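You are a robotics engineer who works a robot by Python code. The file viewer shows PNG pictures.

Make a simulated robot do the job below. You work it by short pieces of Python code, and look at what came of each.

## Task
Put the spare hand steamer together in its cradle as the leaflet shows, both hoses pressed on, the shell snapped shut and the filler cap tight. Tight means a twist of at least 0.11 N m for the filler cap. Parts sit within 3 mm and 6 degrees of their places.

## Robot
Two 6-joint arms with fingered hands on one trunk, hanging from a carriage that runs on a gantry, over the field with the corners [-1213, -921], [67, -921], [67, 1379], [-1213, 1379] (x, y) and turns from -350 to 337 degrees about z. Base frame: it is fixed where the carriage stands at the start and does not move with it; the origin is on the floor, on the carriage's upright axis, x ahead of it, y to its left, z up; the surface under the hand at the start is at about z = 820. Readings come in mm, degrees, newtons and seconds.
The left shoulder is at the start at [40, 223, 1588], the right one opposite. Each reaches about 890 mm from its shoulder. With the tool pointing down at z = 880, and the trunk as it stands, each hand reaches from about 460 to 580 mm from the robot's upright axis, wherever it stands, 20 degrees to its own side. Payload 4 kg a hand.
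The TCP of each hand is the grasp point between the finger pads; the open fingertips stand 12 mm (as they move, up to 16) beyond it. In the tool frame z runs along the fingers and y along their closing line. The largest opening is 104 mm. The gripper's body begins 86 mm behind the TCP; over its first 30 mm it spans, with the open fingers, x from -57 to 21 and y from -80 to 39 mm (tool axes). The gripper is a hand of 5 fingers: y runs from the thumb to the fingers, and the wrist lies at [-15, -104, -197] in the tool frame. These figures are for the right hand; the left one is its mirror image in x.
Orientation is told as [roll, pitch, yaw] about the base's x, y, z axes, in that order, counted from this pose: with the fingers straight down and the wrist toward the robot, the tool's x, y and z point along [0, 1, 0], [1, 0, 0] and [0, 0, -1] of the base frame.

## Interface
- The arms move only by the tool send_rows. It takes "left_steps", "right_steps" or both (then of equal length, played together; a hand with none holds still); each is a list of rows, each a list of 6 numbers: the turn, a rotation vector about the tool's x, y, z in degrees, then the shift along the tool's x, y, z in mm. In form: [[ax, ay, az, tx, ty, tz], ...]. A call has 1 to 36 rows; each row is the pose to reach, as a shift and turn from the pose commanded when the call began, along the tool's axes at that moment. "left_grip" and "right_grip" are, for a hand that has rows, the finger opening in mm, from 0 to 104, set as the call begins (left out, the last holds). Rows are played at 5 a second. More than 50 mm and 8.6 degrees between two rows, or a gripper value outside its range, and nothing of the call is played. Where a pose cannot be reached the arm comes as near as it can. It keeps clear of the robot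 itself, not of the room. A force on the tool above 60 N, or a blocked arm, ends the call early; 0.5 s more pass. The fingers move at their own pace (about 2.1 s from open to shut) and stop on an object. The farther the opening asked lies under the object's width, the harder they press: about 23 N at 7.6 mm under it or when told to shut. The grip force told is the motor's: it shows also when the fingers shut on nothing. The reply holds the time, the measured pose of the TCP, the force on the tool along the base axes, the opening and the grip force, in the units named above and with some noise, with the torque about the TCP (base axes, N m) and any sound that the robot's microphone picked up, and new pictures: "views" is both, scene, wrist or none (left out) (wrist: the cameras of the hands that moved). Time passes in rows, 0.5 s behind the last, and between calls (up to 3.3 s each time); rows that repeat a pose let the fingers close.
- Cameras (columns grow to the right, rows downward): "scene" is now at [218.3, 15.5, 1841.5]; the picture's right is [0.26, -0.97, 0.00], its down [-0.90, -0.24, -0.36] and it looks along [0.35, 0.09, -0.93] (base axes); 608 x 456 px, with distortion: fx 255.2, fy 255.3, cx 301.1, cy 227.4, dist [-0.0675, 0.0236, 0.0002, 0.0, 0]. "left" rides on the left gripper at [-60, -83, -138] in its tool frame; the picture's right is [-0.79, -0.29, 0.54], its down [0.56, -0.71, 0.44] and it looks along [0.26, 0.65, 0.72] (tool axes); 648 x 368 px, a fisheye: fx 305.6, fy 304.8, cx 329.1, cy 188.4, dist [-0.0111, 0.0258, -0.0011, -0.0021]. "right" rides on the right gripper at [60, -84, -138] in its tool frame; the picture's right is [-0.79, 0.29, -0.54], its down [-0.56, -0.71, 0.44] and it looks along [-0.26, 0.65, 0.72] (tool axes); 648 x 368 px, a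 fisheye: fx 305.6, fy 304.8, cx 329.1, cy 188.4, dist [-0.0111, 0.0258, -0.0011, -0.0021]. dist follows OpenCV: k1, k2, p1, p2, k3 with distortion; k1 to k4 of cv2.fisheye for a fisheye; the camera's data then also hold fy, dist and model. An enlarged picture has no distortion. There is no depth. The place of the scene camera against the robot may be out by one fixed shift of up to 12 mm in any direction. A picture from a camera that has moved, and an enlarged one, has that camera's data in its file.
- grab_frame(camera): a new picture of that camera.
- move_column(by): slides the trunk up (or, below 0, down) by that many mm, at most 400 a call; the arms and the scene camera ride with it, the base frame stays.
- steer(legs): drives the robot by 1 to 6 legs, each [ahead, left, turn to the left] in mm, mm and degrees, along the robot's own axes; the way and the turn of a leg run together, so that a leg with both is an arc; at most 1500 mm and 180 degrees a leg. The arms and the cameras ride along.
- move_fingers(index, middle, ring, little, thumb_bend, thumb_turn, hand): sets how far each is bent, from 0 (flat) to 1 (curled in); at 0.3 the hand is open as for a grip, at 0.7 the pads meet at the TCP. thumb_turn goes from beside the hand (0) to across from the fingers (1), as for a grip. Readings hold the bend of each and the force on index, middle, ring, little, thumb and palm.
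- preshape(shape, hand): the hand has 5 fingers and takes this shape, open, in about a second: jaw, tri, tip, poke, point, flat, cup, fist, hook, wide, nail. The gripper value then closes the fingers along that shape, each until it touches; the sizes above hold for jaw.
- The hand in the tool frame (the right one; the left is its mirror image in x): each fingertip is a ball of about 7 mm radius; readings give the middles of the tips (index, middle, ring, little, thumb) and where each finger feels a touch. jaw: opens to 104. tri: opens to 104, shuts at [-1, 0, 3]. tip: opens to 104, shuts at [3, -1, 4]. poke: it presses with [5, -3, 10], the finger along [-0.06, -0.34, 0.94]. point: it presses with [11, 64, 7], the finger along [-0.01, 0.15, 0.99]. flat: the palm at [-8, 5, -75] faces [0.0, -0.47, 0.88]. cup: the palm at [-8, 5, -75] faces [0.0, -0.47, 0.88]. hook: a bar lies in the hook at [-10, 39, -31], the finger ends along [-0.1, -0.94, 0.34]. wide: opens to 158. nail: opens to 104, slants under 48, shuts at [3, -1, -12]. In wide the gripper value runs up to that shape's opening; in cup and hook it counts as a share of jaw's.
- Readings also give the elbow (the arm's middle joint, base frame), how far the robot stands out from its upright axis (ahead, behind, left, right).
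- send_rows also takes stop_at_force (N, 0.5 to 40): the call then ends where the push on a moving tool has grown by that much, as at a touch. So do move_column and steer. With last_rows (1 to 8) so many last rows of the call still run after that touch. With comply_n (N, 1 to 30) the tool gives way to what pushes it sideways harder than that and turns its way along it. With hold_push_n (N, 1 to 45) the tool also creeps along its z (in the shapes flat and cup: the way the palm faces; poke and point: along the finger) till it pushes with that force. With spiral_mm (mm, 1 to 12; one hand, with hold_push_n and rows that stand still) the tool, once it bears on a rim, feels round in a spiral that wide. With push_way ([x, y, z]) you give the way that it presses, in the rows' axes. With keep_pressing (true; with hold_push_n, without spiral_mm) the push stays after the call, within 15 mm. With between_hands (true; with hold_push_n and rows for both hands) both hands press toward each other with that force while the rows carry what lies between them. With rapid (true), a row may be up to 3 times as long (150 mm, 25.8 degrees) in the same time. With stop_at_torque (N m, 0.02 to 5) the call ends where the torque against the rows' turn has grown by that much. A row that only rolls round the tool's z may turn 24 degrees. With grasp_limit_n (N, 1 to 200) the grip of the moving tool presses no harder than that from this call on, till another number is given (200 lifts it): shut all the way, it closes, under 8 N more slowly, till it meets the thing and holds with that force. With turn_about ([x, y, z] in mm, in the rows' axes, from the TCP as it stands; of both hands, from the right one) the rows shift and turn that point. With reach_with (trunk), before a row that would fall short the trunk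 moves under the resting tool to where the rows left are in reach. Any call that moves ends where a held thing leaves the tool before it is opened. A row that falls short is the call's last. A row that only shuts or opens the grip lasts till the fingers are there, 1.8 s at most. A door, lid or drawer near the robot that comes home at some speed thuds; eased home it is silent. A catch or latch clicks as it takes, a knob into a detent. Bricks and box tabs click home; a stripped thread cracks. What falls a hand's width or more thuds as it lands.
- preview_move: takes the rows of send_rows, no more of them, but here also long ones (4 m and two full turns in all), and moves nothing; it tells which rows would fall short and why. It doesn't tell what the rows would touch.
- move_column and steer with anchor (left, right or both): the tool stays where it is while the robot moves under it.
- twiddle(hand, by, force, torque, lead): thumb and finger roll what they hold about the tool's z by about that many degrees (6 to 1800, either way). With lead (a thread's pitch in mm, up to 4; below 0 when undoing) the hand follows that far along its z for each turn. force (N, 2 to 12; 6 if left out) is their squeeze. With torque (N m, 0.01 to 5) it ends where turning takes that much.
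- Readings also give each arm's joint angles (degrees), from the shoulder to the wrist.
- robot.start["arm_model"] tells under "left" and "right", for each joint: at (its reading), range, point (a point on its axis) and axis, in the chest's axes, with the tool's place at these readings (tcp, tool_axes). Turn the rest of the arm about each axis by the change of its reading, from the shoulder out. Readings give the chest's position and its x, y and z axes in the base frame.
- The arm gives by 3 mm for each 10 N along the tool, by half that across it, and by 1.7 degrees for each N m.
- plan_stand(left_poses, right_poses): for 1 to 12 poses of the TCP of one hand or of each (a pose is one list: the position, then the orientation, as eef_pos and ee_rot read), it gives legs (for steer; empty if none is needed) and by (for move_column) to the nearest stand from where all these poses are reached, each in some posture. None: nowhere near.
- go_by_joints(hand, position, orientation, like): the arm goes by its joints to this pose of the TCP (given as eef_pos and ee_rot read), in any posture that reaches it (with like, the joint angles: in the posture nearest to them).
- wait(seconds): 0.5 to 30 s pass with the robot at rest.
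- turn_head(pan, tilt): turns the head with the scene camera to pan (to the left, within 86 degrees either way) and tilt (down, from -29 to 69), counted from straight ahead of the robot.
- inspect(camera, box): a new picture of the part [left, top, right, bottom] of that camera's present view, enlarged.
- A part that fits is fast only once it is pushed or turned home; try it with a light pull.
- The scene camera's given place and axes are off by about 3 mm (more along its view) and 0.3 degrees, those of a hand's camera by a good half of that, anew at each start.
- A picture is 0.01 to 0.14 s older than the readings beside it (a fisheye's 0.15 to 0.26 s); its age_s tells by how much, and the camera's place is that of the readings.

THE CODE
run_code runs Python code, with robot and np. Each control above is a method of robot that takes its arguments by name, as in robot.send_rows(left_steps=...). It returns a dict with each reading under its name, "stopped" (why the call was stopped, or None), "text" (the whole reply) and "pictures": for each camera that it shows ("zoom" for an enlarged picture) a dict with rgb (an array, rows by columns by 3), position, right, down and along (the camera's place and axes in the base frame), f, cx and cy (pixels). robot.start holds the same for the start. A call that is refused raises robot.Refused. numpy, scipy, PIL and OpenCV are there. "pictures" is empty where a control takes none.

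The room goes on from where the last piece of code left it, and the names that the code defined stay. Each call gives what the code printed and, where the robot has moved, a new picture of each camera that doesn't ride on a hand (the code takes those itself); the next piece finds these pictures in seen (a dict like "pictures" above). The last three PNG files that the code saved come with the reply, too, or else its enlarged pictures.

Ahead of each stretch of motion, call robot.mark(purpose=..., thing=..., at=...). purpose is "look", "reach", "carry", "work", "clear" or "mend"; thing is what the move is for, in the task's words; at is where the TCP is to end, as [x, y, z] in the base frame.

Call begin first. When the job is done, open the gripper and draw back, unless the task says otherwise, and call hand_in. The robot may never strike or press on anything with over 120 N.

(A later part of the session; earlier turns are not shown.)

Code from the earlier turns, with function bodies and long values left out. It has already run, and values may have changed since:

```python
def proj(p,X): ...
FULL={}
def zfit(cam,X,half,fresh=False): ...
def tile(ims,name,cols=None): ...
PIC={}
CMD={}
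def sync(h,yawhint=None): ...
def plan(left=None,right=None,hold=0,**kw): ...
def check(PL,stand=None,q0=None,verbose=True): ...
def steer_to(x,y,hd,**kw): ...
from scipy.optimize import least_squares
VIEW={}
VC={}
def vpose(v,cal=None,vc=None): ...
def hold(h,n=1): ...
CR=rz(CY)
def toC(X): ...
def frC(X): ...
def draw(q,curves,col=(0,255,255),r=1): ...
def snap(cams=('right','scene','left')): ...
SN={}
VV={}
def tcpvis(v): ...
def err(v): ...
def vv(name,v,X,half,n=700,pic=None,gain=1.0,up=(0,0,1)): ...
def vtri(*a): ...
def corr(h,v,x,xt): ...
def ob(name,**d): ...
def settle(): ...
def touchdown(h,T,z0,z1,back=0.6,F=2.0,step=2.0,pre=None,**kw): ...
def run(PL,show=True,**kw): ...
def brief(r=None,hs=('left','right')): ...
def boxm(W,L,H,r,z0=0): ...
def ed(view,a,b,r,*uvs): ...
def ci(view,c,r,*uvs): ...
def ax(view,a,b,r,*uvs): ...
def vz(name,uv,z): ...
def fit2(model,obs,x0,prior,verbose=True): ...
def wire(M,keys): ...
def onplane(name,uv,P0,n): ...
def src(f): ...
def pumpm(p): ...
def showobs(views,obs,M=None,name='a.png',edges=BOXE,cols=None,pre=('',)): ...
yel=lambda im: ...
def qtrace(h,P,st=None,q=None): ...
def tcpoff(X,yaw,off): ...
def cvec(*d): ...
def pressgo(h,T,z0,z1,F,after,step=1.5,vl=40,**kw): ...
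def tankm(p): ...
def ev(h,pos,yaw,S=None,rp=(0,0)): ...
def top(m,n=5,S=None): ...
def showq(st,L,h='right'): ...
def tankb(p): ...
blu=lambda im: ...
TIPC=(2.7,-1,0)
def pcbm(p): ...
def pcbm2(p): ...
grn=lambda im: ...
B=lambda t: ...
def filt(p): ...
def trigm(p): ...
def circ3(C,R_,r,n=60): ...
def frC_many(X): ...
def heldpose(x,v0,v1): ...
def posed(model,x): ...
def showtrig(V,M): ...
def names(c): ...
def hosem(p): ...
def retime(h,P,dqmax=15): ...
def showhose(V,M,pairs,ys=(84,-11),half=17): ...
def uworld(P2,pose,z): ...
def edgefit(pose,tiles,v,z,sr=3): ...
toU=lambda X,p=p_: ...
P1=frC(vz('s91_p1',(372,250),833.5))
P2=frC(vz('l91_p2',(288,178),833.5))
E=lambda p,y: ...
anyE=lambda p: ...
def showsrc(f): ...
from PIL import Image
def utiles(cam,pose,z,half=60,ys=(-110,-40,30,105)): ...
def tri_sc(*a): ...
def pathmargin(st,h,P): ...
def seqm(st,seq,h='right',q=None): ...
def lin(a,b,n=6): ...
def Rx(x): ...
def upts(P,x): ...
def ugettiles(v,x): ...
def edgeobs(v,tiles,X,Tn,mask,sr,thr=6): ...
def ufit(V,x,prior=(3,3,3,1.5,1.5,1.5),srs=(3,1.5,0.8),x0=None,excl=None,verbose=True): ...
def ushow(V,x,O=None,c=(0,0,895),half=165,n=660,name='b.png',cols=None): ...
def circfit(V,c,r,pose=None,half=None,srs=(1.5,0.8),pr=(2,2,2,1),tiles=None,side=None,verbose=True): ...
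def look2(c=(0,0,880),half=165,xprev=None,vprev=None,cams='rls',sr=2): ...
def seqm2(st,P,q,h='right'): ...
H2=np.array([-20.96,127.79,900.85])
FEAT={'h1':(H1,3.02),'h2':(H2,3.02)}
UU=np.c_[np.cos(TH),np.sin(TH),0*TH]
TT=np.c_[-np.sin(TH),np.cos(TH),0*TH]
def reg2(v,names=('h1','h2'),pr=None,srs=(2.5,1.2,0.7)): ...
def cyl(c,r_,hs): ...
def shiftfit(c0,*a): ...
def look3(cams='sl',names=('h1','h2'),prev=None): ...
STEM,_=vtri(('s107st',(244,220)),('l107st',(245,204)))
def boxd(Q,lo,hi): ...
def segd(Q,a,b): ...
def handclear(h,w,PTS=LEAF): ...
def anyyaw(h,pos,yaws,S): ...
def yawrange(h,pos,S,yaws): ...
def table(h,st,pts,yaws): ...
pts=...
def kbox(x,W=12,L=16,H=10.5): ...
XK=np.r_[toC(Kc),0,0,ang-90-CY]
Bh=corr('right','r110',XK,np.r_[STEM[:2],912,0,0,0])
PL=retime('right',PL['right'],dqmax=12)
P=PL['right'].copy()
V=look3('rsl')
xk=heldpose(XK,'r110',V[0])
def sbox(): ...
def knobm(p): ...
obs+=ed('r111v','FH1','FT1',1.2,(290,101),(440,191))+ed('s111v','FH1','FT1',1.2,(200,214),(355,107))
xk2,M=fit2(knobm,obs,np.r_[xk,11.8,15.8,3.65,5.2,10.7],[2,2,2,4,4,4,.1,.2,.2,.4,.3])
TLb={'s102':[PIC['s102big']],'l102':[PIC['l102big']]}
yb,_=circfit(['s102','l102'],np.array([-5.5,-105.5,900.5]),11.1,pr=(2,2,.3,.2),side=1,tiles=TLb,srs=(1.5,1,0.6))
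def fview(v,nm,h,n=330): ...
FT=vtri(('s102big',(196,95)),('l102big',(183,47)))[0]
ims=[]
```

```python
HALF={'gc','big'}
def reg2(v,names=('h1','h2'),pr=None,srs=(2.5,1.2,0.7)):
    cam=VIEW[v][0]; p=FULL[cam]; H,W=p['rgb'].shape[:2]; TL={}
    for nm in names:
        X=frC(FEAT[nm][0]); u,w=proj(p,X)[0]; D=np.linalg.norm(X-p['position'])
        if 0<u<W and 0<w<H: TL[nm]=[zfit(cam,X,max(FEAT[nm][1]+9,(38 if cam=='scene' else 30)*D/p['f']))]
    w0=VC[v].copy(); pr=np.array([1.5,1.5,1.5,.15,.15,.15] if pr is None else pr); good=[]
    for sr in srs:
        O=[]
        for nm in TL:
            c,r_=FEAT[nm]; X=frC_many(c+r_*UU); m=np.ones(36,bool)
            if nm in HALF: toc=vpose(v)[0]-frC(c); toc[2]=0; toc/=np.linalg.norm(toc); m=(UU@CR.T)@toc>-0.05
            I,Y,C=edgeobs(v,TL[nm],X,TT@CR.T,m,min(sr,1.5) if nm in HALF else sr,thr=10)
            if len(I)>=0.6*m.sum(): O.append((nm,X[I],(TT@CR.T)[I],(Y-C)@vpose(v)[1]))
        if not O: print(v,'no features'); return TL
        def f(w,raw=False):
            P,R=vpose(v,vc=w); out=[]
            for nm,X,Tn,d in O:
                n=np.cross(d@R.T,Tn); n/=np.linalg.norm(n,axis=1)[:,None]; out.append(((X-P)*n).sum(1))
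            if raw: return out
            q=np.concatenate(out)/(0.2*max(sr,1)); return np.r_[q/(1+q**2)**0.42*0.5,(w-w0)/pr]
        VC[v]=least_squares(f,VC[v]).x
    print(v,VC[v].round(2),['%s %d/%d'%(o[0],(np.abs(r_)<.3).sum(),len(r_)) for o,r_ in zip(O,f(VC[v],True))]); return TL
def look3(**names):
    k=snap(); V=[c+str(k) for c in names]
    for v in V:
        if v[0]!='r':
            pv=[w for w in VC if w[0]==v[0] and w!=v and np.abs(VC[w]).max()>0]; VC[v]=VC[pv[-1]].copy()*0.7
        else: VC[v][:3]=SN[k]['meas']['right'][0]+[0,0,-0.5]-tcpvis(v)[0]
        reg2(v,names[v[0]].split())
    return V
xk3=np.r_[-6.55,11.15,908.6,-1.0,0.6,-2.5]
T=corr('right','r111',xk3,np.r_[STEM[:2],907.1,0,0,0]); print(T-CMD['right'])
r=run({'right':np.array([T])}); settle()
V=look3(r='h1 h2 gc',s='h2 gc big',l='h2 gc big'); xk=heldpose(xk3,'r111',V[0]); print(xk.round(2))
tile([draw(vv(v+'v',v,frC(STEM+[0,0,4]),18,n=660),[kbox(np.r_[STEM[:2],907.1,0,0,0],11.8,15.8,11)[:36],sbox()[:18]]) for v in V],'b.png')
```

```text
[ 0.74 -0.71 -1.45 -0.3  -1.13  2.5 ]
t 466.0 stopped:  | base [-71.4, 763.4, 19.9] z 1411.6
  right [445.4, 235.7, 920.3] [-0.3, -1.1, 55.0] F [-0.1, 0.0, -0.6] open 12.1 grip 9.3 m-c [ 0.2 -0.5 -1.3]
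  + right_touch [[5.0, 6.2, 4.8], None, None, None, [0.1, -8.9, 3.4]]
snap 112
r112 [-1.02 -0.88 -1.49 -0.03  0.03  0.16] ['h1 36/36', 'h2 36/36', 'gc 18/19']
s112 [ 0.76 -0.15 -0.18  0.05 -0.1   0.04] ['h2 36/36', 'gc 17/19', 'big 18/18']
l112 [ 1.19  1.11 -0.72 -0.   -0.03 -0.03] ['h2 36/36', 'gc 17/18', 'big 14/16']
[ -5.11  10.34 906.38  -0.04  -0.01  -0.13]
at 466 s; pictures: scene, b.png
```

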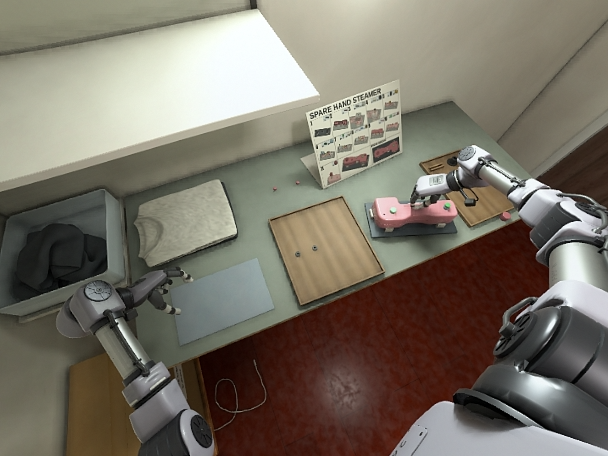

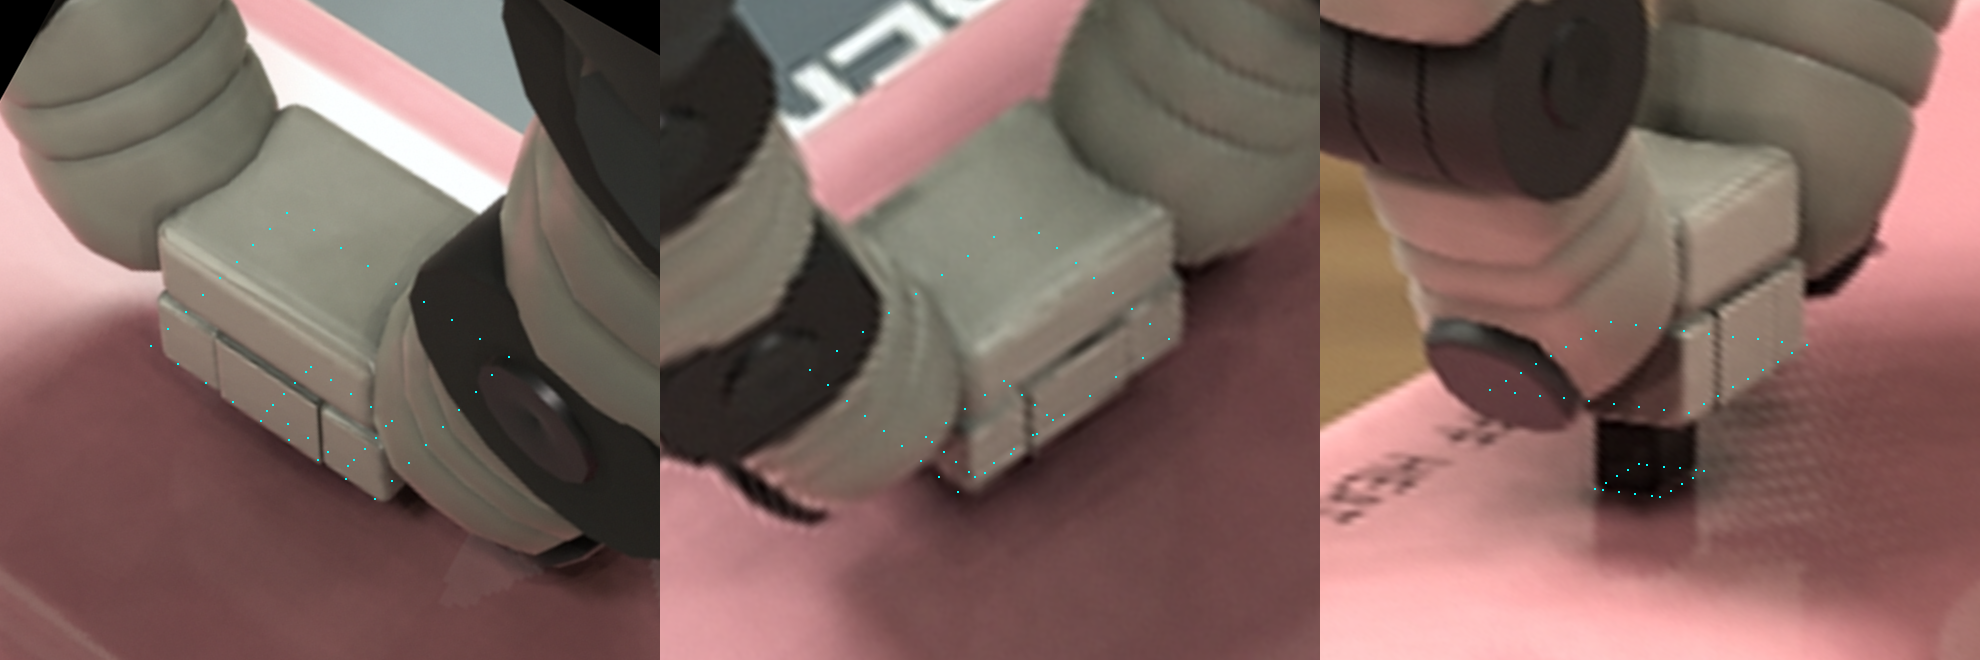

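```python
obs=ob('r112v',bH=(161,350),sHb=(220,392),sHt=(217,333),sTb=(321,464),sTt=(319,401),bT=(386,503))+ob('s112v',bH=(310,494),sHb=(371,457),sHt=(367,393),sTb=(469,383),sTt=(465,317),bT=(525,339))+ob('l112v',bH=(366,425),sHb=(398,406),sHt=(397,314),sTb=(454,371),sTt=(454,277),bT=(484,348))
obs+=ed('r112v','FH1','FT1',1.2,(320,117),(465,206))+ed('s112v','FH1','FT1',1.2,(210,211),(345,112))
xk2,M=fit2(knobm,obs,np.r_[xk,11.85,15.8,3.65,5.2,11.1],[2,2,2,3,3,3,.1,.2,.2,.4,.3]); print(STEM)
```

```text
pose [ -5.14  10.31 906.45  -1.63   0.75  -0.56  11.88  15.85   3.64   5.29  11.28] 
  sd [0.09 0.1  0.15 0.67 1.26 0.6  0.09 0.15 0.08 0.14 0.21] 
  res [0.28 0.15 0.25 0.07 0.36 0.18 0.51 0.76 0.63 0.73 0.6  0.64 0.07 0.17 0.22 0.16 0.07 0.24 0.16 0.24 0.3  0.27]
[ -5.4   10.86 905.23]
at 466 s; pictures: none, as the robot has not moved
```

```python
T=CMD['right'].copy(); T[:3]+=cvec(-0.15,0.5,0); T[5]+=0.5
robot.mark(purpose='work',thing='white knob',at=[float(T[0]),float(T[1]),914.0])
r=run({'right':np.r_[[T],lin(T,T-[0,0,9,0,0,0],9)]},stop_at_force=3); settle(); brief(hs=['right'])
V=look3(r='h1 h2 gc',s='h2 gc big',l='h2 gc big'); xk=heldpose(xk2[:6],'r112',V[0]); print(xk.round(2))
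tile([draw(vv(v+'v',v,frC(STEM+[0,0,2]),18,n=660),[kbox(np.r_[STEM[:2],900.7,0,0,0],11.8,15.8,11)[:36]]) for v in V],'b.png')
```

```text
t 469.0 stopped: stopped in row 10 (right hand): the force on the tool changed by as much as was asked; the commanded pose now  | base [-71.4, 763.4, 19.9] z 1411.5
  right [445.8, 236.9, 915.5] [-0.3, -1.0, 55.5] F [-0.6, 0.2, 0.6] open 12.4 grip 9.4 m-c [0. 0. 0.]
  + right_touch [[5.5, 6.1, 3.2], None, None, None, [1.8, -8.8, 2.5]]
  + heard snap
t 469.6 stopped:  | base [-71.4, 763.4, 19.9] z 1411.5
  right [445.9, 236.9, 915.5] [-0.3, -1.0, 55.5] F [-0.7, 1.0, 1.1] open 12.4 grip 9.0 m-c [0.1 0.  0. ]
  + right_mean force [-0.63, 0.43, 1.18]
  + right_touch [[5.5, 5.6, 4.0], None, None, None, [2.5, -9.6, 2.0]]
snap 113
r113 [-0.94  0.13 -1.46 -0.12  0.06  0.23] ['h1 36/36', 'h2 36/36', 'gc 17/18']
s113 [ 0.69 -0.01 -0.12  0.05 -0.09  0.04] ['h2 36/36', 'gc 19/19', 'big 18/18']
l113 [ 1.27  1.24 -0.77 -0.01 -0.02 -0.05] ['h2 36/36', 'gc 18/18', 'big 15/17']
[ -5.19  10.9  900.47  -1.6    0.85  -0.08]
at 470 s; pictures: scene, b.png
```

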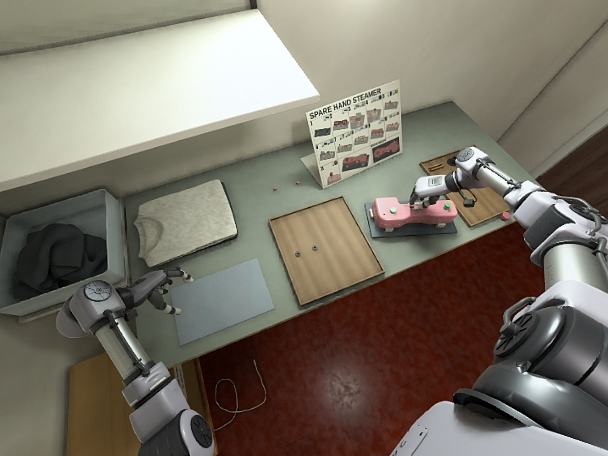

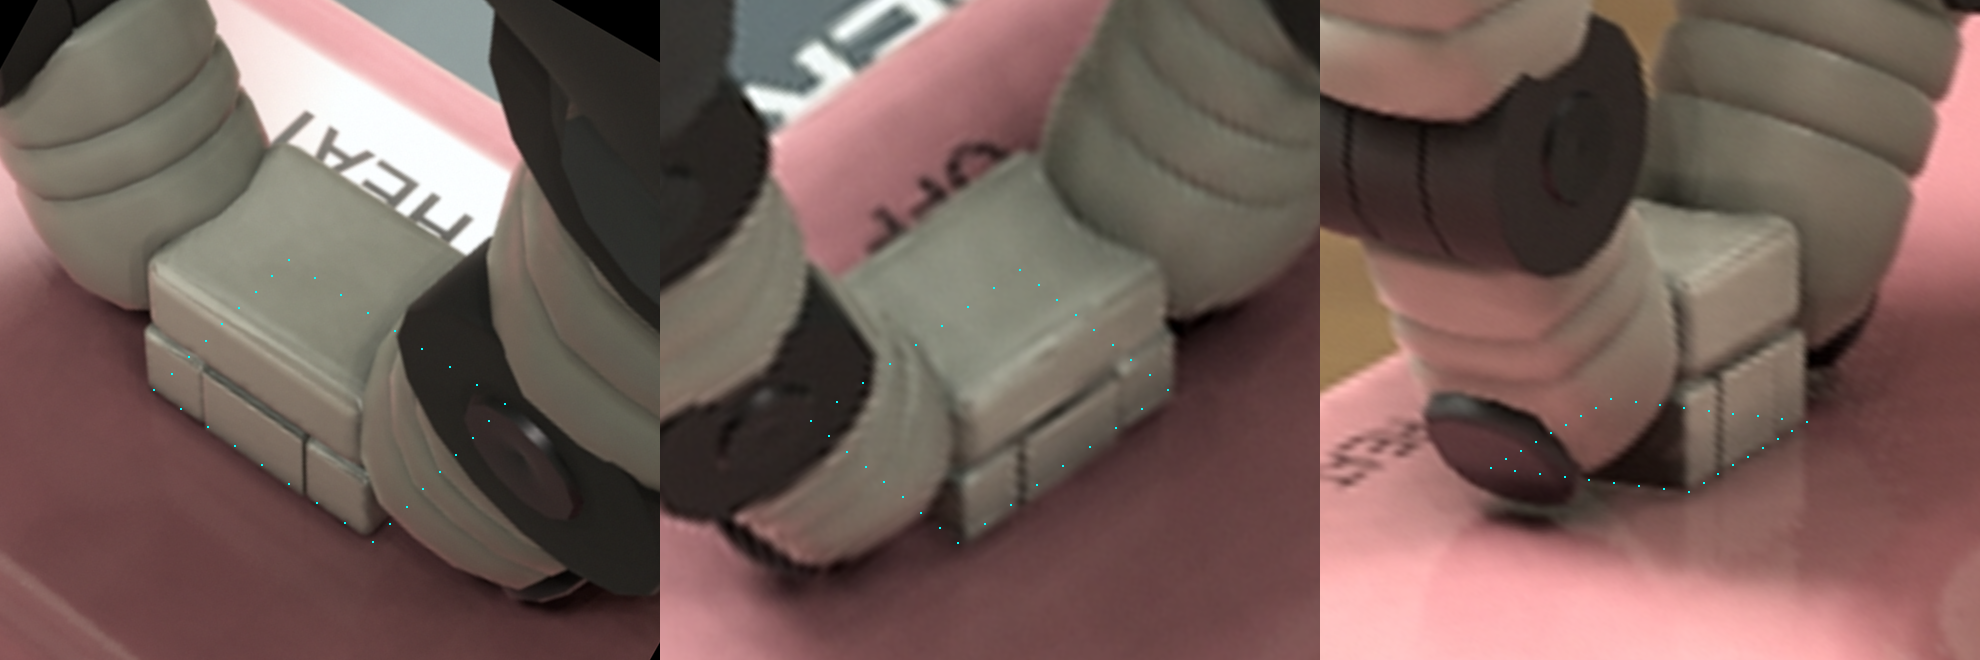

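```python
T=CMD['right'].copy(); robot.mark(purpose='clear',thing='white knob',at=[float(T[0]),float(T[1]),945.0])
r=run(hold('right',1),right_grip=24,show=False)
PL=plan(right=[T+[0,0,20,0,0,0],np.r_[T[:3]+[0,25,38],0,0,T[5]]],vl=20); check(PL); r=run(PL)
stP=np.array([50,765,18,1411.5]); 
table('right',tuple(stP),pts[1:3]+pts[4:],list(range(-20,141,10)))
```

```text
right rows 5 margins [39. 68. 38. 32. 33. 85.] err 0.0 maxdq 6 qend [-27.  79.  71. 132. -48. -83.] elbow [ 152.  250. 1339.] wrist [ 399.  167. 1151.]
t 472.6 stopped:  | base [-71.4, 763.4, 19.9] z 1411.5
  right [444.9, 260.8, 952.6] [0.0, -0.4, 55.5] F [-0.1, -0.5, 0.5] open 24.4 grip 0.1 m-c [-0.9 -1.1 -0.9]
(np.float64(50.0), np.float64(765.0), np.float64(18.0), np.float64(1411.5)) yaws [-20, -10, 0, 10, 20, 30, 40, 50, 60, 70, 80, 90, 100, 110, 120, 130, 140]
P1    20/2 -42 | 24/2 -39 | 24/4 -39 | 24/4 -39 | 25/2 -41 | 21/2 -44 | 12/2 -47 |-99/2 -51 |-99/2 -55 |-99/2 -62 |-99/2 -69 |-99/2 -75 |-99/2 -82 |-99/2 -87 |-99/2 -92 |-99/2 -96 |-99/2 -98
P2     8/2 -40 | 13/2 -38 | 17/2 -36 | 20/2 -36 | 20/2 -38 | 18/2 -40 | 11/2 -43 |-99/2 -39 |-99/2 -49 |-99/2 -56 |-99/2 -62 |-99/2 -69 |-99/2 -75 |-99/2 -81 |-99/2 -86 |-99/2 -91 |-99/2 -94
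h1   -99/4 -21 |-99/4 -10 |-99/4   1 |-99/4  39 |-99/4  30 |-99/4  30 |-54/4  39 |-99/3 -47 |  9/3 -55 | 22/3 -64 | 33/2 -73 | 30/2 -81 | 25/4 -89 | 19/4 -95 | 14/4-100 | 11/4-103 |  8/4-106
h2    11/0 -43 |  3/0 -33 |-99/0 -21 |-99/0 -18 |-99/4  -2 |-99/4   0 |-99/4   6 |-99/4  14 |-99/3 -23 | 14/4 -29 | 25/0 -40 | 32/0 -53 | 39/0 -64 | 39/4 -75 | 29/4 -85 | 20/4 -94 | 13/4-101
at 473 s; pictures: scene
```

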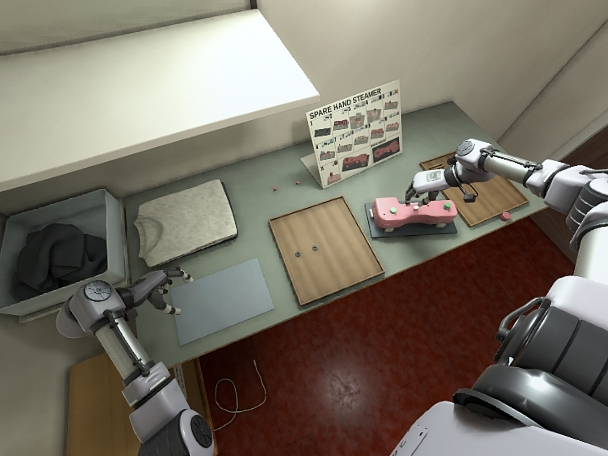

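```python
robot.mark(purpose='reach',thing='red plug',at=[float(P2[0]),float(P2[1]),835.0])
r=steer_to(50,765,18); settle(); sync('right'); sync('left')
k=snap(); V=[c+str(k) for c in 'sl']
tile([vv(v+nm,v,X-[0,0,6],14,n=480) for v in V for nm,X in(('p1',P1),('p2',P2))],'b.png')
G=np.r_[tcpoff(np.r_[P2[:2],860],15,TIPC)[:3],0,0,15]
def clearP(P): 
    F=np.r_[[CMD['right']],P]; F=np.concatenate([lin(a,b,3) for a,b in zip(F[:-1],F[1:])]); return round(min(handclear('right',w) for w in F))
for ym in(55,70,40):
    PL=plan(right=[np.r_[590,450,945,0,0,ym],np.r_[660,620,915,0,0,25],G+[0,0,25,0,0,0],G],blend=60); check(PL); print(clearP(PL['right']))
```

```text
t 474.2 stopped:  | base [46.8, 766.5, 17.8] z 1410.3
  left [547.2, 1019.3, 972.7] [-28.0, 3.7, -30.0] F [0.2, 0.6, -0.1] open 71.8 grip 0.1 m-c [0. 0. 0.]
  right [549.0, 246.6, 951.3] [0.3, 0.0, 53.6] F [-0.8, 0.1, 0.4] open 24.4 grip 0.0 m-c [0. 0. 0.]
snap 114
right rows 15 margins [39. 28. 28. 35. 25. 92.] err 0.0 maxdq 14 qend [ 33.   5.  48.   5. -44.  -1.] elbow [ 363.  603. 1138.] wrist [ 669.  615. 1057.]
78
right rows 16 margins [41. 28. 28. 36. 29. 92.] err 0.0 maxdq 13 qend [ 33.   5.  48.   5. -44.  -1.] elbow [ 363.  603. 1138.] wrist [ 669.  615. 1057.]
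81
right rows 15 margins [35. 28. 28. 34. 16. 92.] err 0.0 maxdq 21 qend [ 33.   5.  48.   5. -44.  -1.] elbow [ 363.  603. 1138.] wrist [ 669.  615. 1057.]
77
at 475 s; pictures: scene, b.png
```

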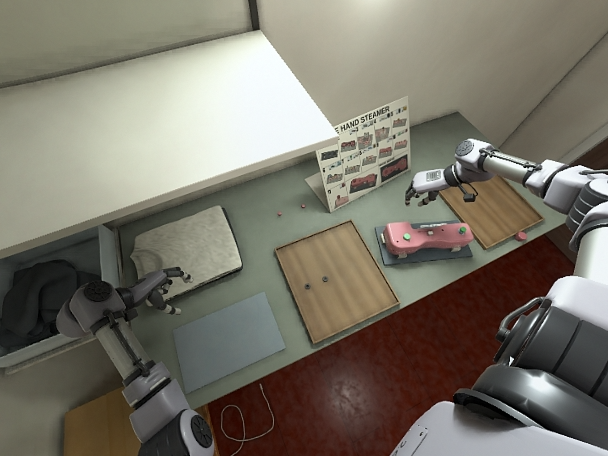

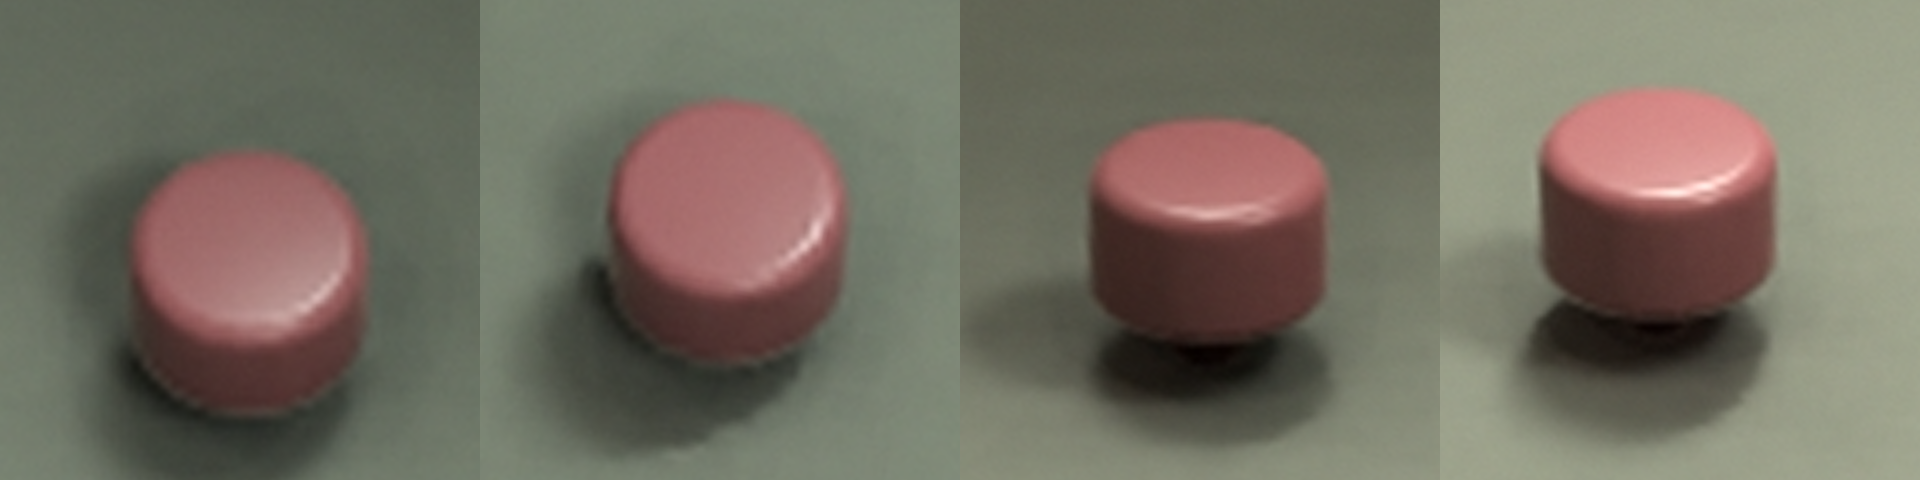

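```python
def plugm(p):
    R,r,hs,H,rr=p
    return {'c':(0,0,hs+4),'tip':(0,0,0),'hb':(0,0,hs),'ht':(0,0,H-rr),'tc':(0,0,H),'R':R,'r':r,'Rt':R-rr}
a,_=vtri(('s114p2',(248,195)),('l114p2',(218,140))); P2=frC(a); a,_=vtri(('s114p1',(250,243)),('l114p1',(249,170))); P1=frC(a); print(P1,P2)
G=np.r_[tcpoff(np.r_[P2[:2],860],15,TIPC)[:3],0,0,15]
PL=plan(right=[np.r_[590,450,945,0,0,62],np.r_[660,620,915,0,0,25],G+[0,0,25,0,0,0],G],blend=60); PL=retime('right',PL['right'],dqmax=12)
r=run(PL,right_grip=24); settle(); k=snap(); v='r%d'%k; print(tcpvis(v)[0],err(v))
tile([vv(c+str(k)+'v',c+str(k),P2-[0,0,6],h,n=660) for c,h in[('r',14),('s',30),('l',30)]],'b.png')
```

```text
[759.   561.47 832.44] [765.33 658.49 833.33]
t 478.5 stopped:  | base [47.2, 766.5, 17.8] z 1410.6
  right [765.6, 657.8, 860.8] [0.2, 0.2, 15.0] F [-0.1, -0.7, 0.5] open 24.4 grip 0.0 m-c [-1.4  1.7  0.8]
snap 115
[765.49 658.42 861.75] [-1.51  2.28  1.75]
at 479 s; pictures: scene, b.png
```

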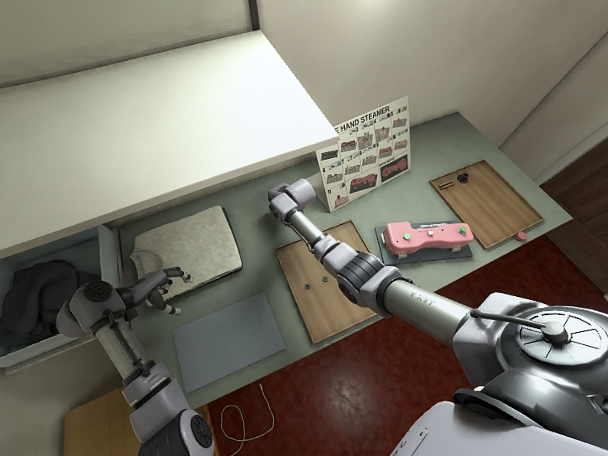

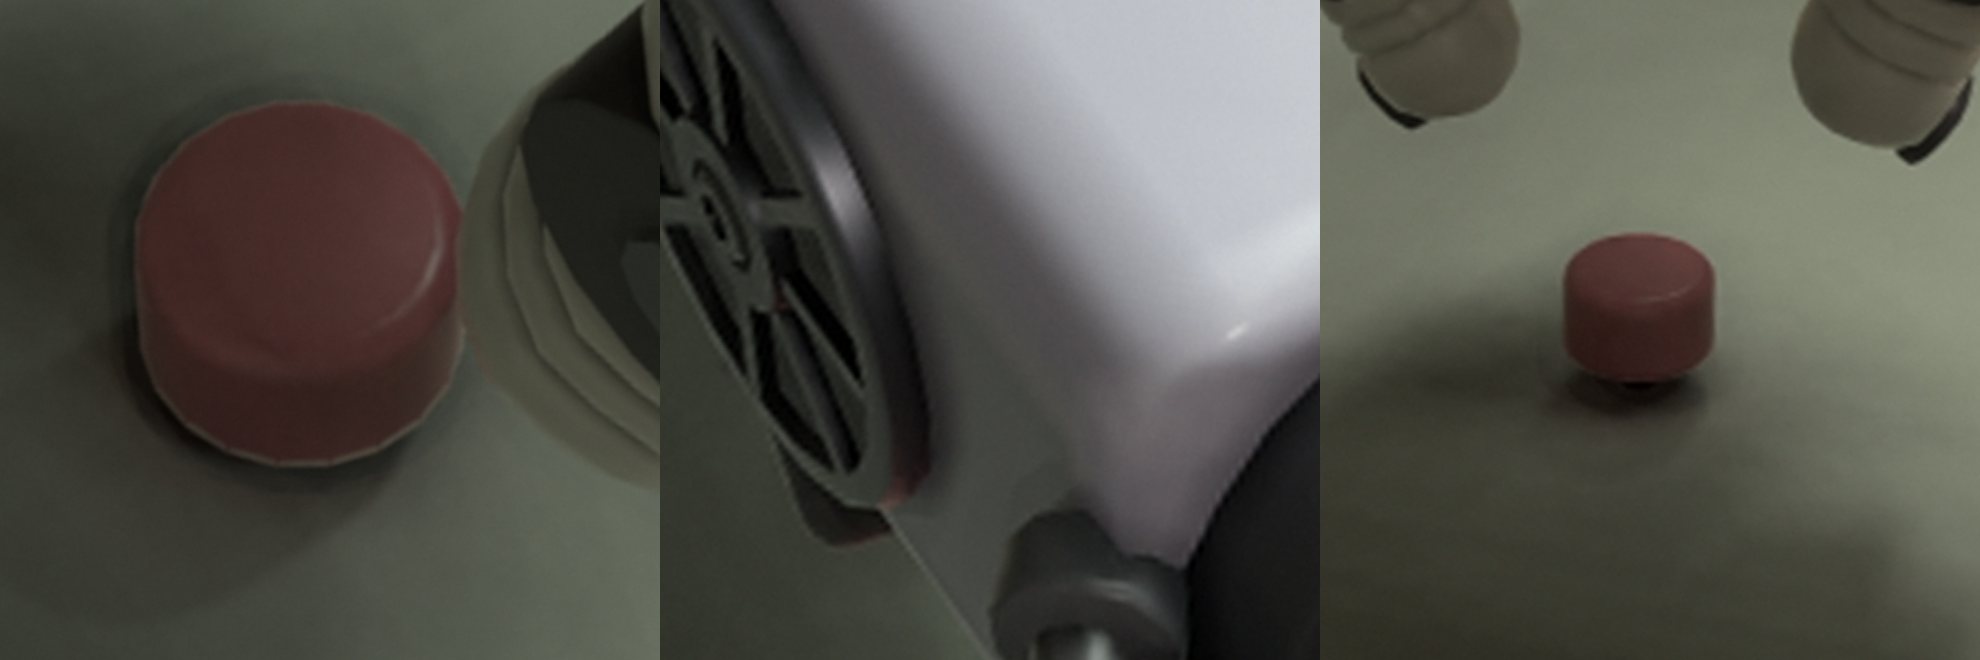

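```python
def plugpos(v,X0,zt,hs=3.6,R=6.95):
    y,TL=circfit([v],toC([X0[0],X0[1],zt+hs]),R,pr=(3,3,0.2,0.3),side=1,srs=(2,1,0.6)); return frC(y[:3]),y[3]
zt=820.5+1.2
X0=frC(vz('r115v',(302,320),zt+3.6)); Xp,Rr=plugpos('r115',X0,zt); p,R=tcpvis('r115'); print(Xp,Rr,'in tool',R.T@(Xp-p))
tile([draw(VV['r115v'][1],cyl(toC(Xp),Rr,[0,7.2]))],'b.png')
# side view: middle between the two fingertips against the plug
q=VV['l115v'][1]; print('left view right-vector',q['right'].round(2),'mm/px',np.linalg.norm(P2-q['position'])/q['f'],'tips mid',(200+472)/2,'plug',319.5)
```

```text
[166.42 516.72 825.3    6.82] ['r115 21/21']
[767.13 659.36 825.3 ] 6.817272587515383 in tool [ 0.4   1.75 36.45]
left view right-vector [-0.83 -0.56  0.  ] mm/px 0.09041563983015216 tips mid 336.0 plug 319.5
at 479 s; pictures: b.png
```

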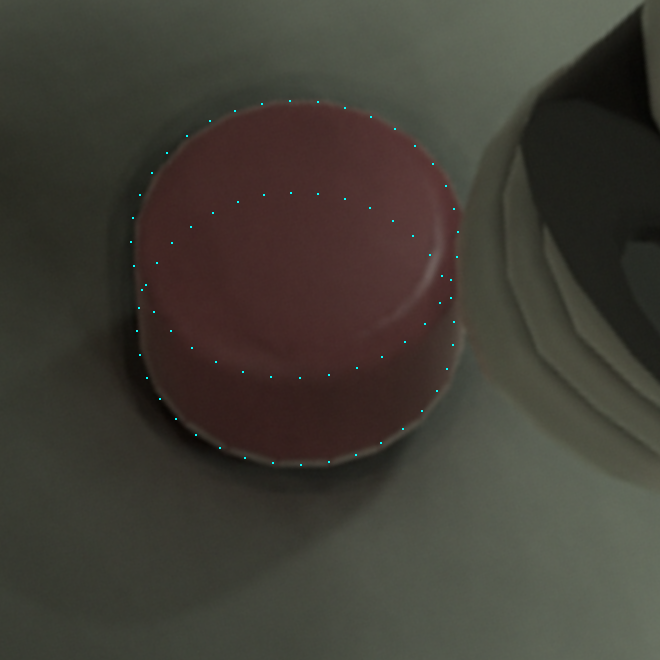

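```python
PT=np.array([3.0,-0.8])
def plugdelta(v,X0,zt):
    Xp,Rr=plugpos(v,X0,zt); p,R=tcpvis(v); t=R.T@(Xp-p); d=R@np.r_[t[:2]-PT,0]; print('plug',Xp.round(2),'in tool',t.round(2),'delta',d.round(2)); return Xp,d
Xp,d=plugdelta('r115',Xp,zt)
G=CMD['right'].copy(); G[:2]+=d[:2]
r=touchdown('right',G,839,827,back=2.9,F=1.5,step=1.5)
settle(); k=snap(); v='r%d'%k; print(tcpvis(v)[0],err(v))
zt=tcpvis(v)[0][2]-14.4
Xp,d=plugdelta(v,Xp,zt)
tile([draw(vv(v+'v',v,Xp+[0,0,4],16,n=660),cyl(toC(Xp),6.85,[0])),vv('l%dv'%k,'l%d'%k,Xp+[0,0,4],25,n=660)],'b.png')
```

```text
[166.43 516.72 825.3    6.82] ['r115 21/21']
plug [767.14 659.36 825.3 ] in tool [ 0.4   1.76 36.45] delta [ 3.14 -1.85 -0.  ]
t 482.2 stopped:  | base [47.2, 766.5, 17.8] z 1410.5
  right [769.1, 654.3, 834.3] [0.1, 0.2, 15.0] F [0.6, -0.1, 0.4] open 24.5 grip 0.0 m-c [0. 0. 0.]
  + a touch in row 10; it went on from row 12 
snap 116
[768.92 654.94 836.56] [-0.18  0.64  2.26]
[166.39 515.68 825.76   7.02] ['r116 21/21']
plug [766.77 658.38 825.76] in tool [ 3.85 -1.18 10.81] delta [-0.59  0.72  0.  ]
at 483 s; pictures: scene, b.png
```

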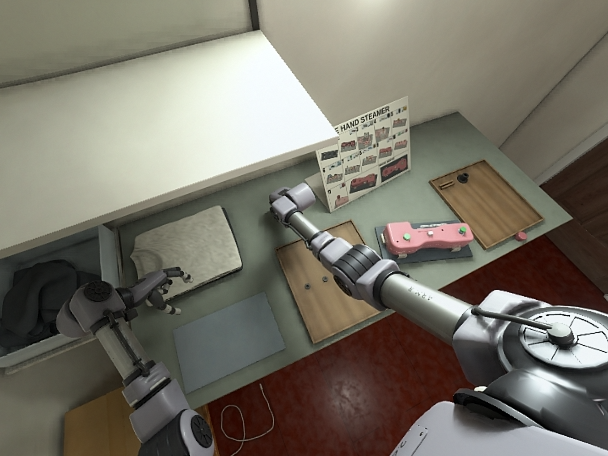

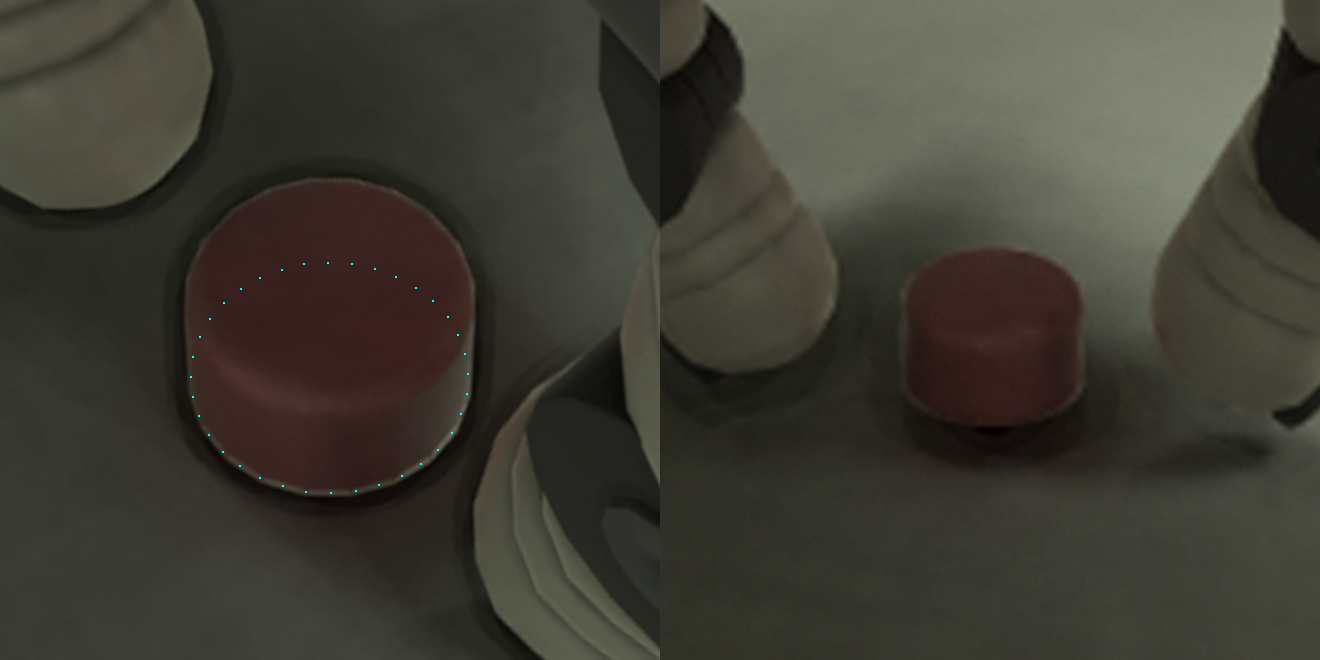

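```python
r=run({'right':np.array([CMD['right']-[0,0,0.3,0,0,0]])},right_grip=2,grasp_limit_n=8)
print([l for l in r['text'].split('\n') if l.startswith('right_f')])
settle(); k=snap(); v='r%d'%k; print(tcpvis(v)[0],err(v)); brief(hs=['right'])
tile([vv(v+'v',v,Xp+[0,0,4],16,n=660),vv('l%dv'%k,'l%d'%k,Xp+[0,0,4],16,n=660,gain=1.4)],'b.png')
```

```text
t 484.2 stopped:  | base [47.2, 766.5, 17.8] z 1410.5
  right [769.6, 654.4, 834.5] [0.1, 0.1, 15.0] F [-0.1, -0.3, -0.1] open 8.3 grip 8.3 m-c [0.5 0.1 0.5]
  + right_touch [[6.4, 3.9, 3.6], None, None, None, [1.3, -8.2, 3.2]]
['right_finger forces: [8.0, 0.0, 0.0, 0.1, 8.0, 0.0]', 'right_fingertips: [[6.6, 10.0, 3.8], [-9.8, -4.8, -52.5], [-26.1, -7.4, -60.2], [-42.1, -10.0, -65.9], [-1.0, -13.1, 4.1]]']
snap 117
[768.96 654.94 836.69] [-0.14  0.64  2.69]
t 484.7 stopped:  | base [47.2, 766.5, 17.8] z 1410.6
  right [769.6, 654.4, 834.6] [0.1, 0.1, 15.0] F [-0.5, 0.1, 0.5] open 6.6 grip 7.6 m-c [0.5 0.1 0.6]
  + right_mean force [0.2, -0.65, -0.01]
  + right_touch [[4.7, 3.5, 4.0], None, None, None, [1.2, -7.6, 2.3]]
at 485 s; pictures: scene, b.png
```

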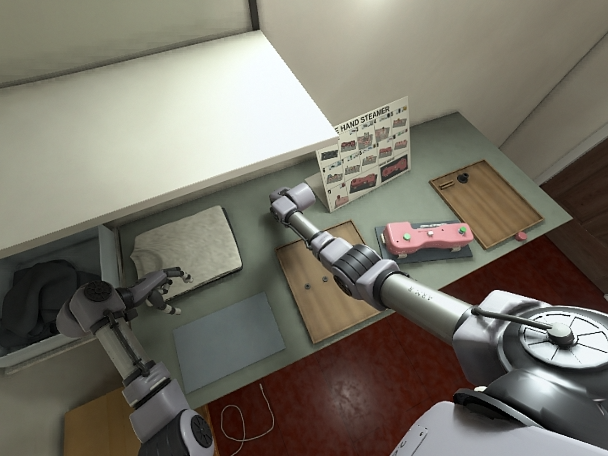

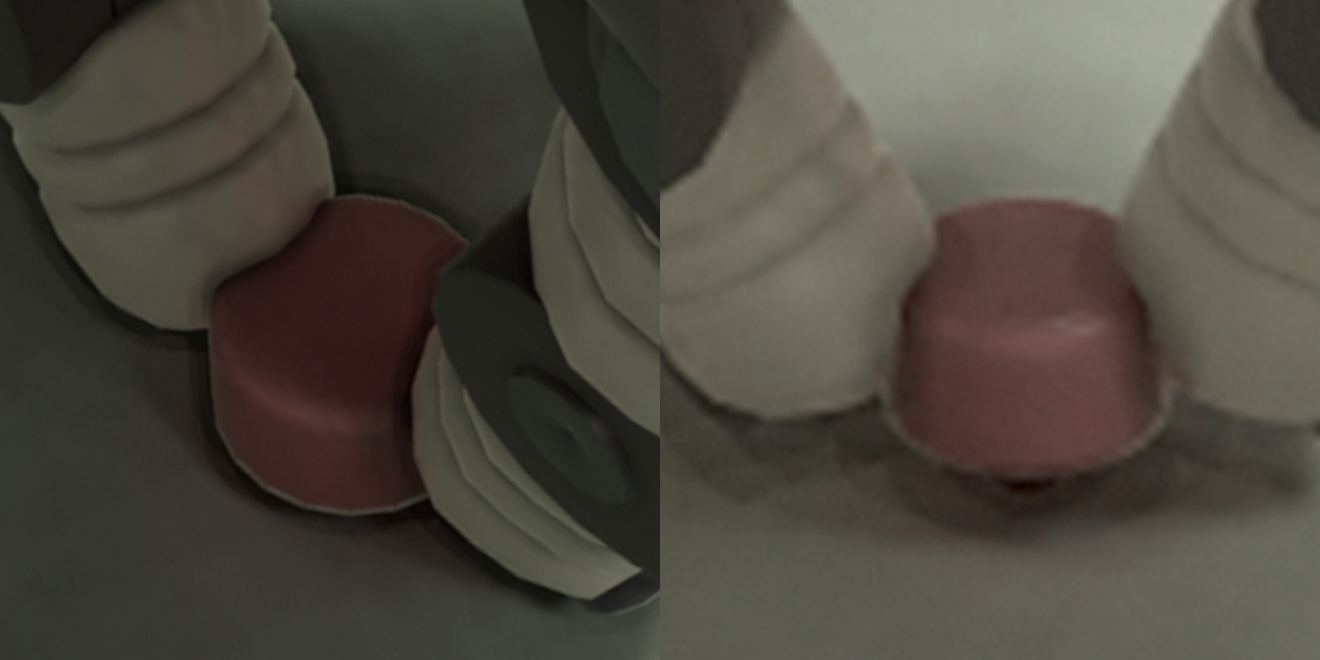

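```python
p,R=tcpvis('r117'); zt=p[2]-14.5
X0=frC(vz('r117v',(352,400),zt+3.6)); y,TL=circfit(['r117'],toC(X0),6.95,pr=(3,3,0.2,0.05),side=1,srs=(1.5,1,0.6)); Xp=frC(y[:3]); print('in tool',R.T@(Xp-p))
XPl=np.r_[y[:3]-[0,0,3.6],0,0,0]   # stem tip
Bh=corr('right','r117',XPl,np.r_[H2[:2],907,0,0,103]); print(Bh)
A=CMD['right'].copy()
best=None
for y1,y2 in[(25,60),(35,70),(35,85),(45,85),(45,100)]:
    PL=plan(right=[A+[0,0,25,0,0,0],np.r_[690,620,900,0,0,y1],np.r_[570,490,935,0,0,y2],Bh+[0,0,16,0,0,0],Bh],blend=40); print(y1,y2,clearP(PL['right']),end=' '); check(PL)
tile([draw(VV['r117v'][1],cyl(toC(Xp),6.95,[0,7.2]))],'b.png')
```

```text
[165.26 514.59 825.79   6.95] ['r117 16/17']
in tool [ 3.57 -2.78 10.91]
[466.42 355.09 918.81   0.1    0.2  118.  ]
25 60 79 right rows 18 margins [49. 28. 23. 60. 25. 62.] err 0.0 maxdq 15 qend [ -15.   63.   87.  100.  -84. -110.] elbow [ 236.  271. 1252.] wrist [ 529.  271. 1116.]
35 70 82 right rows 17 margins [50. 28. 23. 61. 25. 62.] err 0.0 maxdq 13 qend [ -15.   63.   87.  100.  -84. -110.] elbow [ 236.  271. 1252.] wrist [ 529.  271. 1116.]
35 85 81 right rows 17 margins [50. 28. 23. 63. 25. 62.] err 0.0 maxdq 13 qend [ -15.   63.   87.  100.  -84. -110.] elbow [ 236.  271. 1252.] wrist [ 529.  271. 1116.]
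45 85 79 right rows 17 margins [50. 28. 23. 63. 25. 62.] err 0.0 maxdq 11 qend [ -15.   63.   87.  100.  -84. -110.] elbow [ 236.  271. 1252.] wrist [ 529.  271. 1116.]
45 100 78 right rows 18 margins [51. 28. 23. 63. 25. 62.] err 0.0 maxdq 12 qend [ -15.   63.   87.  100.  -84. -110.] elbow [ 236.  271. 1252.] wrist [ 529.  271. 1116.]
at 485 s; pictures: b.png
```

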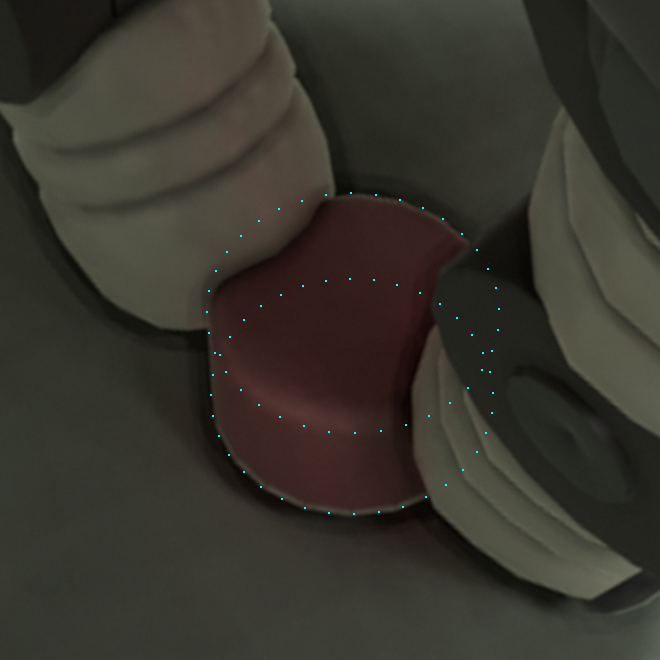

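```python
PL=plan(right=[A+[0,0,25,0,0,0],np.r_[690,620,900,0,0,42],np.r_[570,490,938,0,0,85],Bh+[0,0,18,0,0,0],Bh+[0,0,0.7,0,0,0]],blend=40,vl=35); PL=retime('right',PL['right'],dqmax=11)
P=PL['right']; P=np.r_[[A+[0,0,4,0,0,0]],P]
robot.mark(purpose='carry',thing='red plug',at=[float(Bh[0]),float(Bh[1]),912.5])
r=run({'right':P}); settle()
V=look3(r='h1 gc',s='h1 gc big',l='h1 gc big'); xp=heldpose(XPl,'r117',V[0]); print(xp.round(2),H2)
def pcur(x): return [upts(np.c_[6.95*UU[:,:2],np.full(36,h)],x) for h in(3.6,10.8)]
tile([draw(vv(v+'v',v,frC(H2+[0,0,7]),16,n=660),pcur(xp)+cyl(H2,3,[0])) for v in V],'b.png')
```

```text
t 488.9 stopped:  | base [47.2, 766.5, 17.8] z 1410.6
  right [464.5, 354.5, 920.1] [0.0, 0.2, 118.3] F [0.1, -0.2, -0.8] open 6.8 grip 7.4 m-c [-1.9 -0.6  0.6]
  + right_touch [[6.3, 3.4, 3.8], None, None, None, [1.6, -7.7, 2.9]]
snap 118
r118 [-1.22 -0.22 -1.28  0.01  0.02  0.01] ['gc 15/18']
s118 [ 1.    0.02  0.19  0.04 -0.16 -0.  ] ['h1 36/36', 'big 18/19']
l118 [ 0.81  1.25 -1.06 -0.01  0.01 -0.07] ['gc 8/12', 'big 14/16']
[-23.28 126.36 905.38  -0.23   0.31 103.31] [-20.96 127.79 900.85]
at 489 s; pictures: scene, b.png
```

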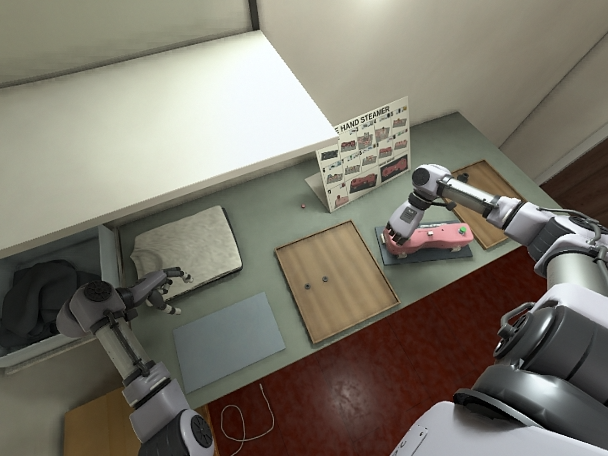

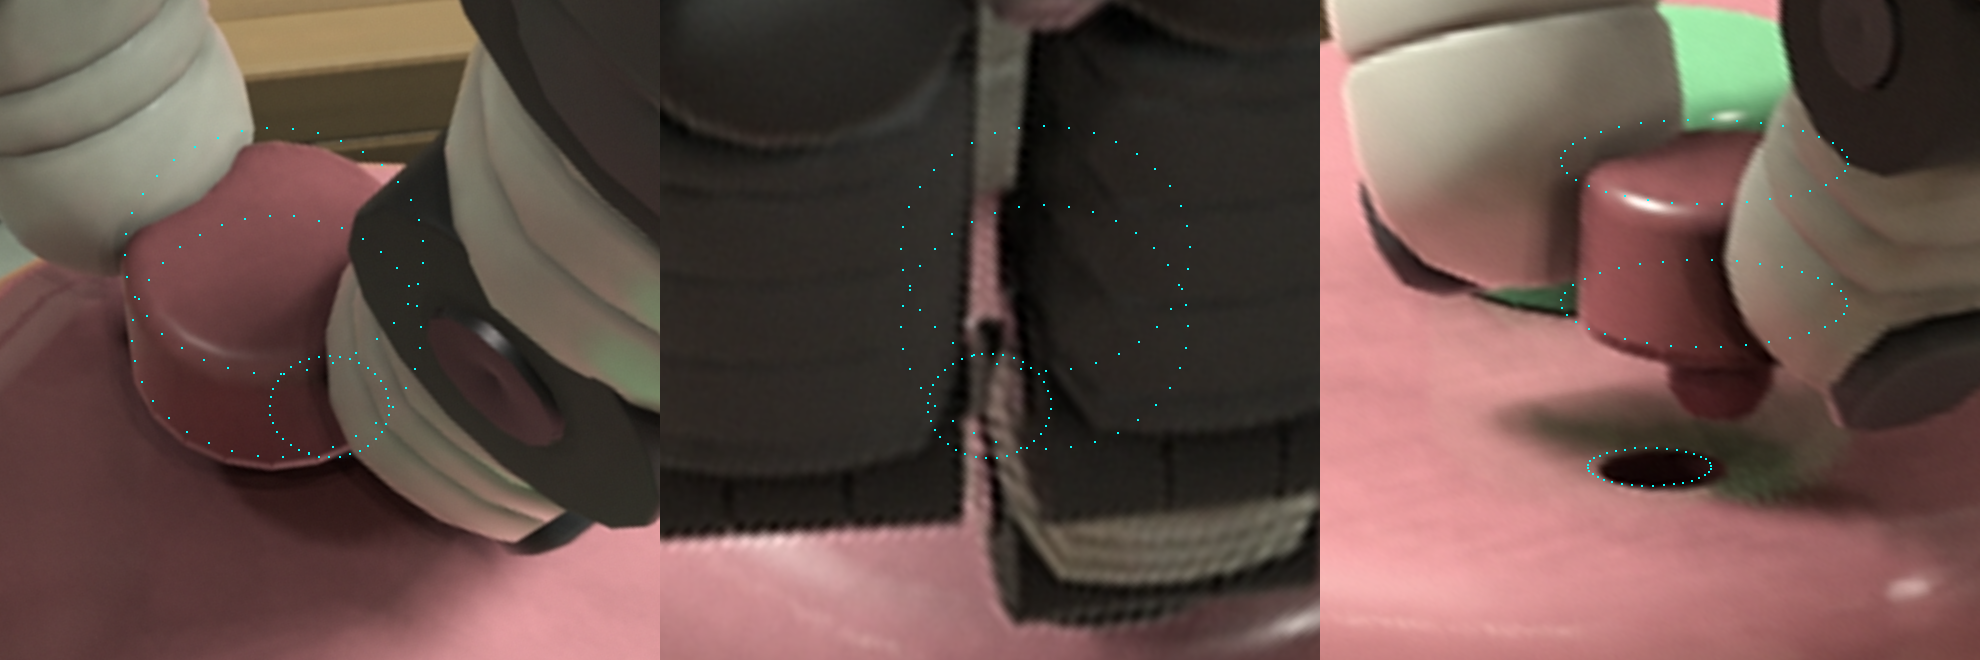

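```python
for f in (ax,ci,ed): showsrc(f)
TL=reg2('l118',['h2','big']); 
tile([vv('r118v','r118',frC(H2+[-2,-1,7]),13,n=900),vv('l118v','l118',frC(H2+[-2,-1,7]),13,n=900,gain=1.2)],'b.png')
tile([fview('r118','gc',18,n=500),fview('l118','h2',8,n=500)],'c.png')
```

```text
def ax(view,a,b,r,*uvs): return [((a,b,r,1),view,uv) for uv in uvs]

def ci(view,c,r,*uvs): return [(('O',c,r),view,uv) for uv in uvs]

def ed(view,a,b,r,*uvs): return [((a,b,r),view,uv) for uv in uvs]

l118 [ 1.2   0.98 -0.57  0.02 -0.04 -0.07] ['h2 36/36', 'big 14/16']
at 489 s; pictures: b.png, c.png
```

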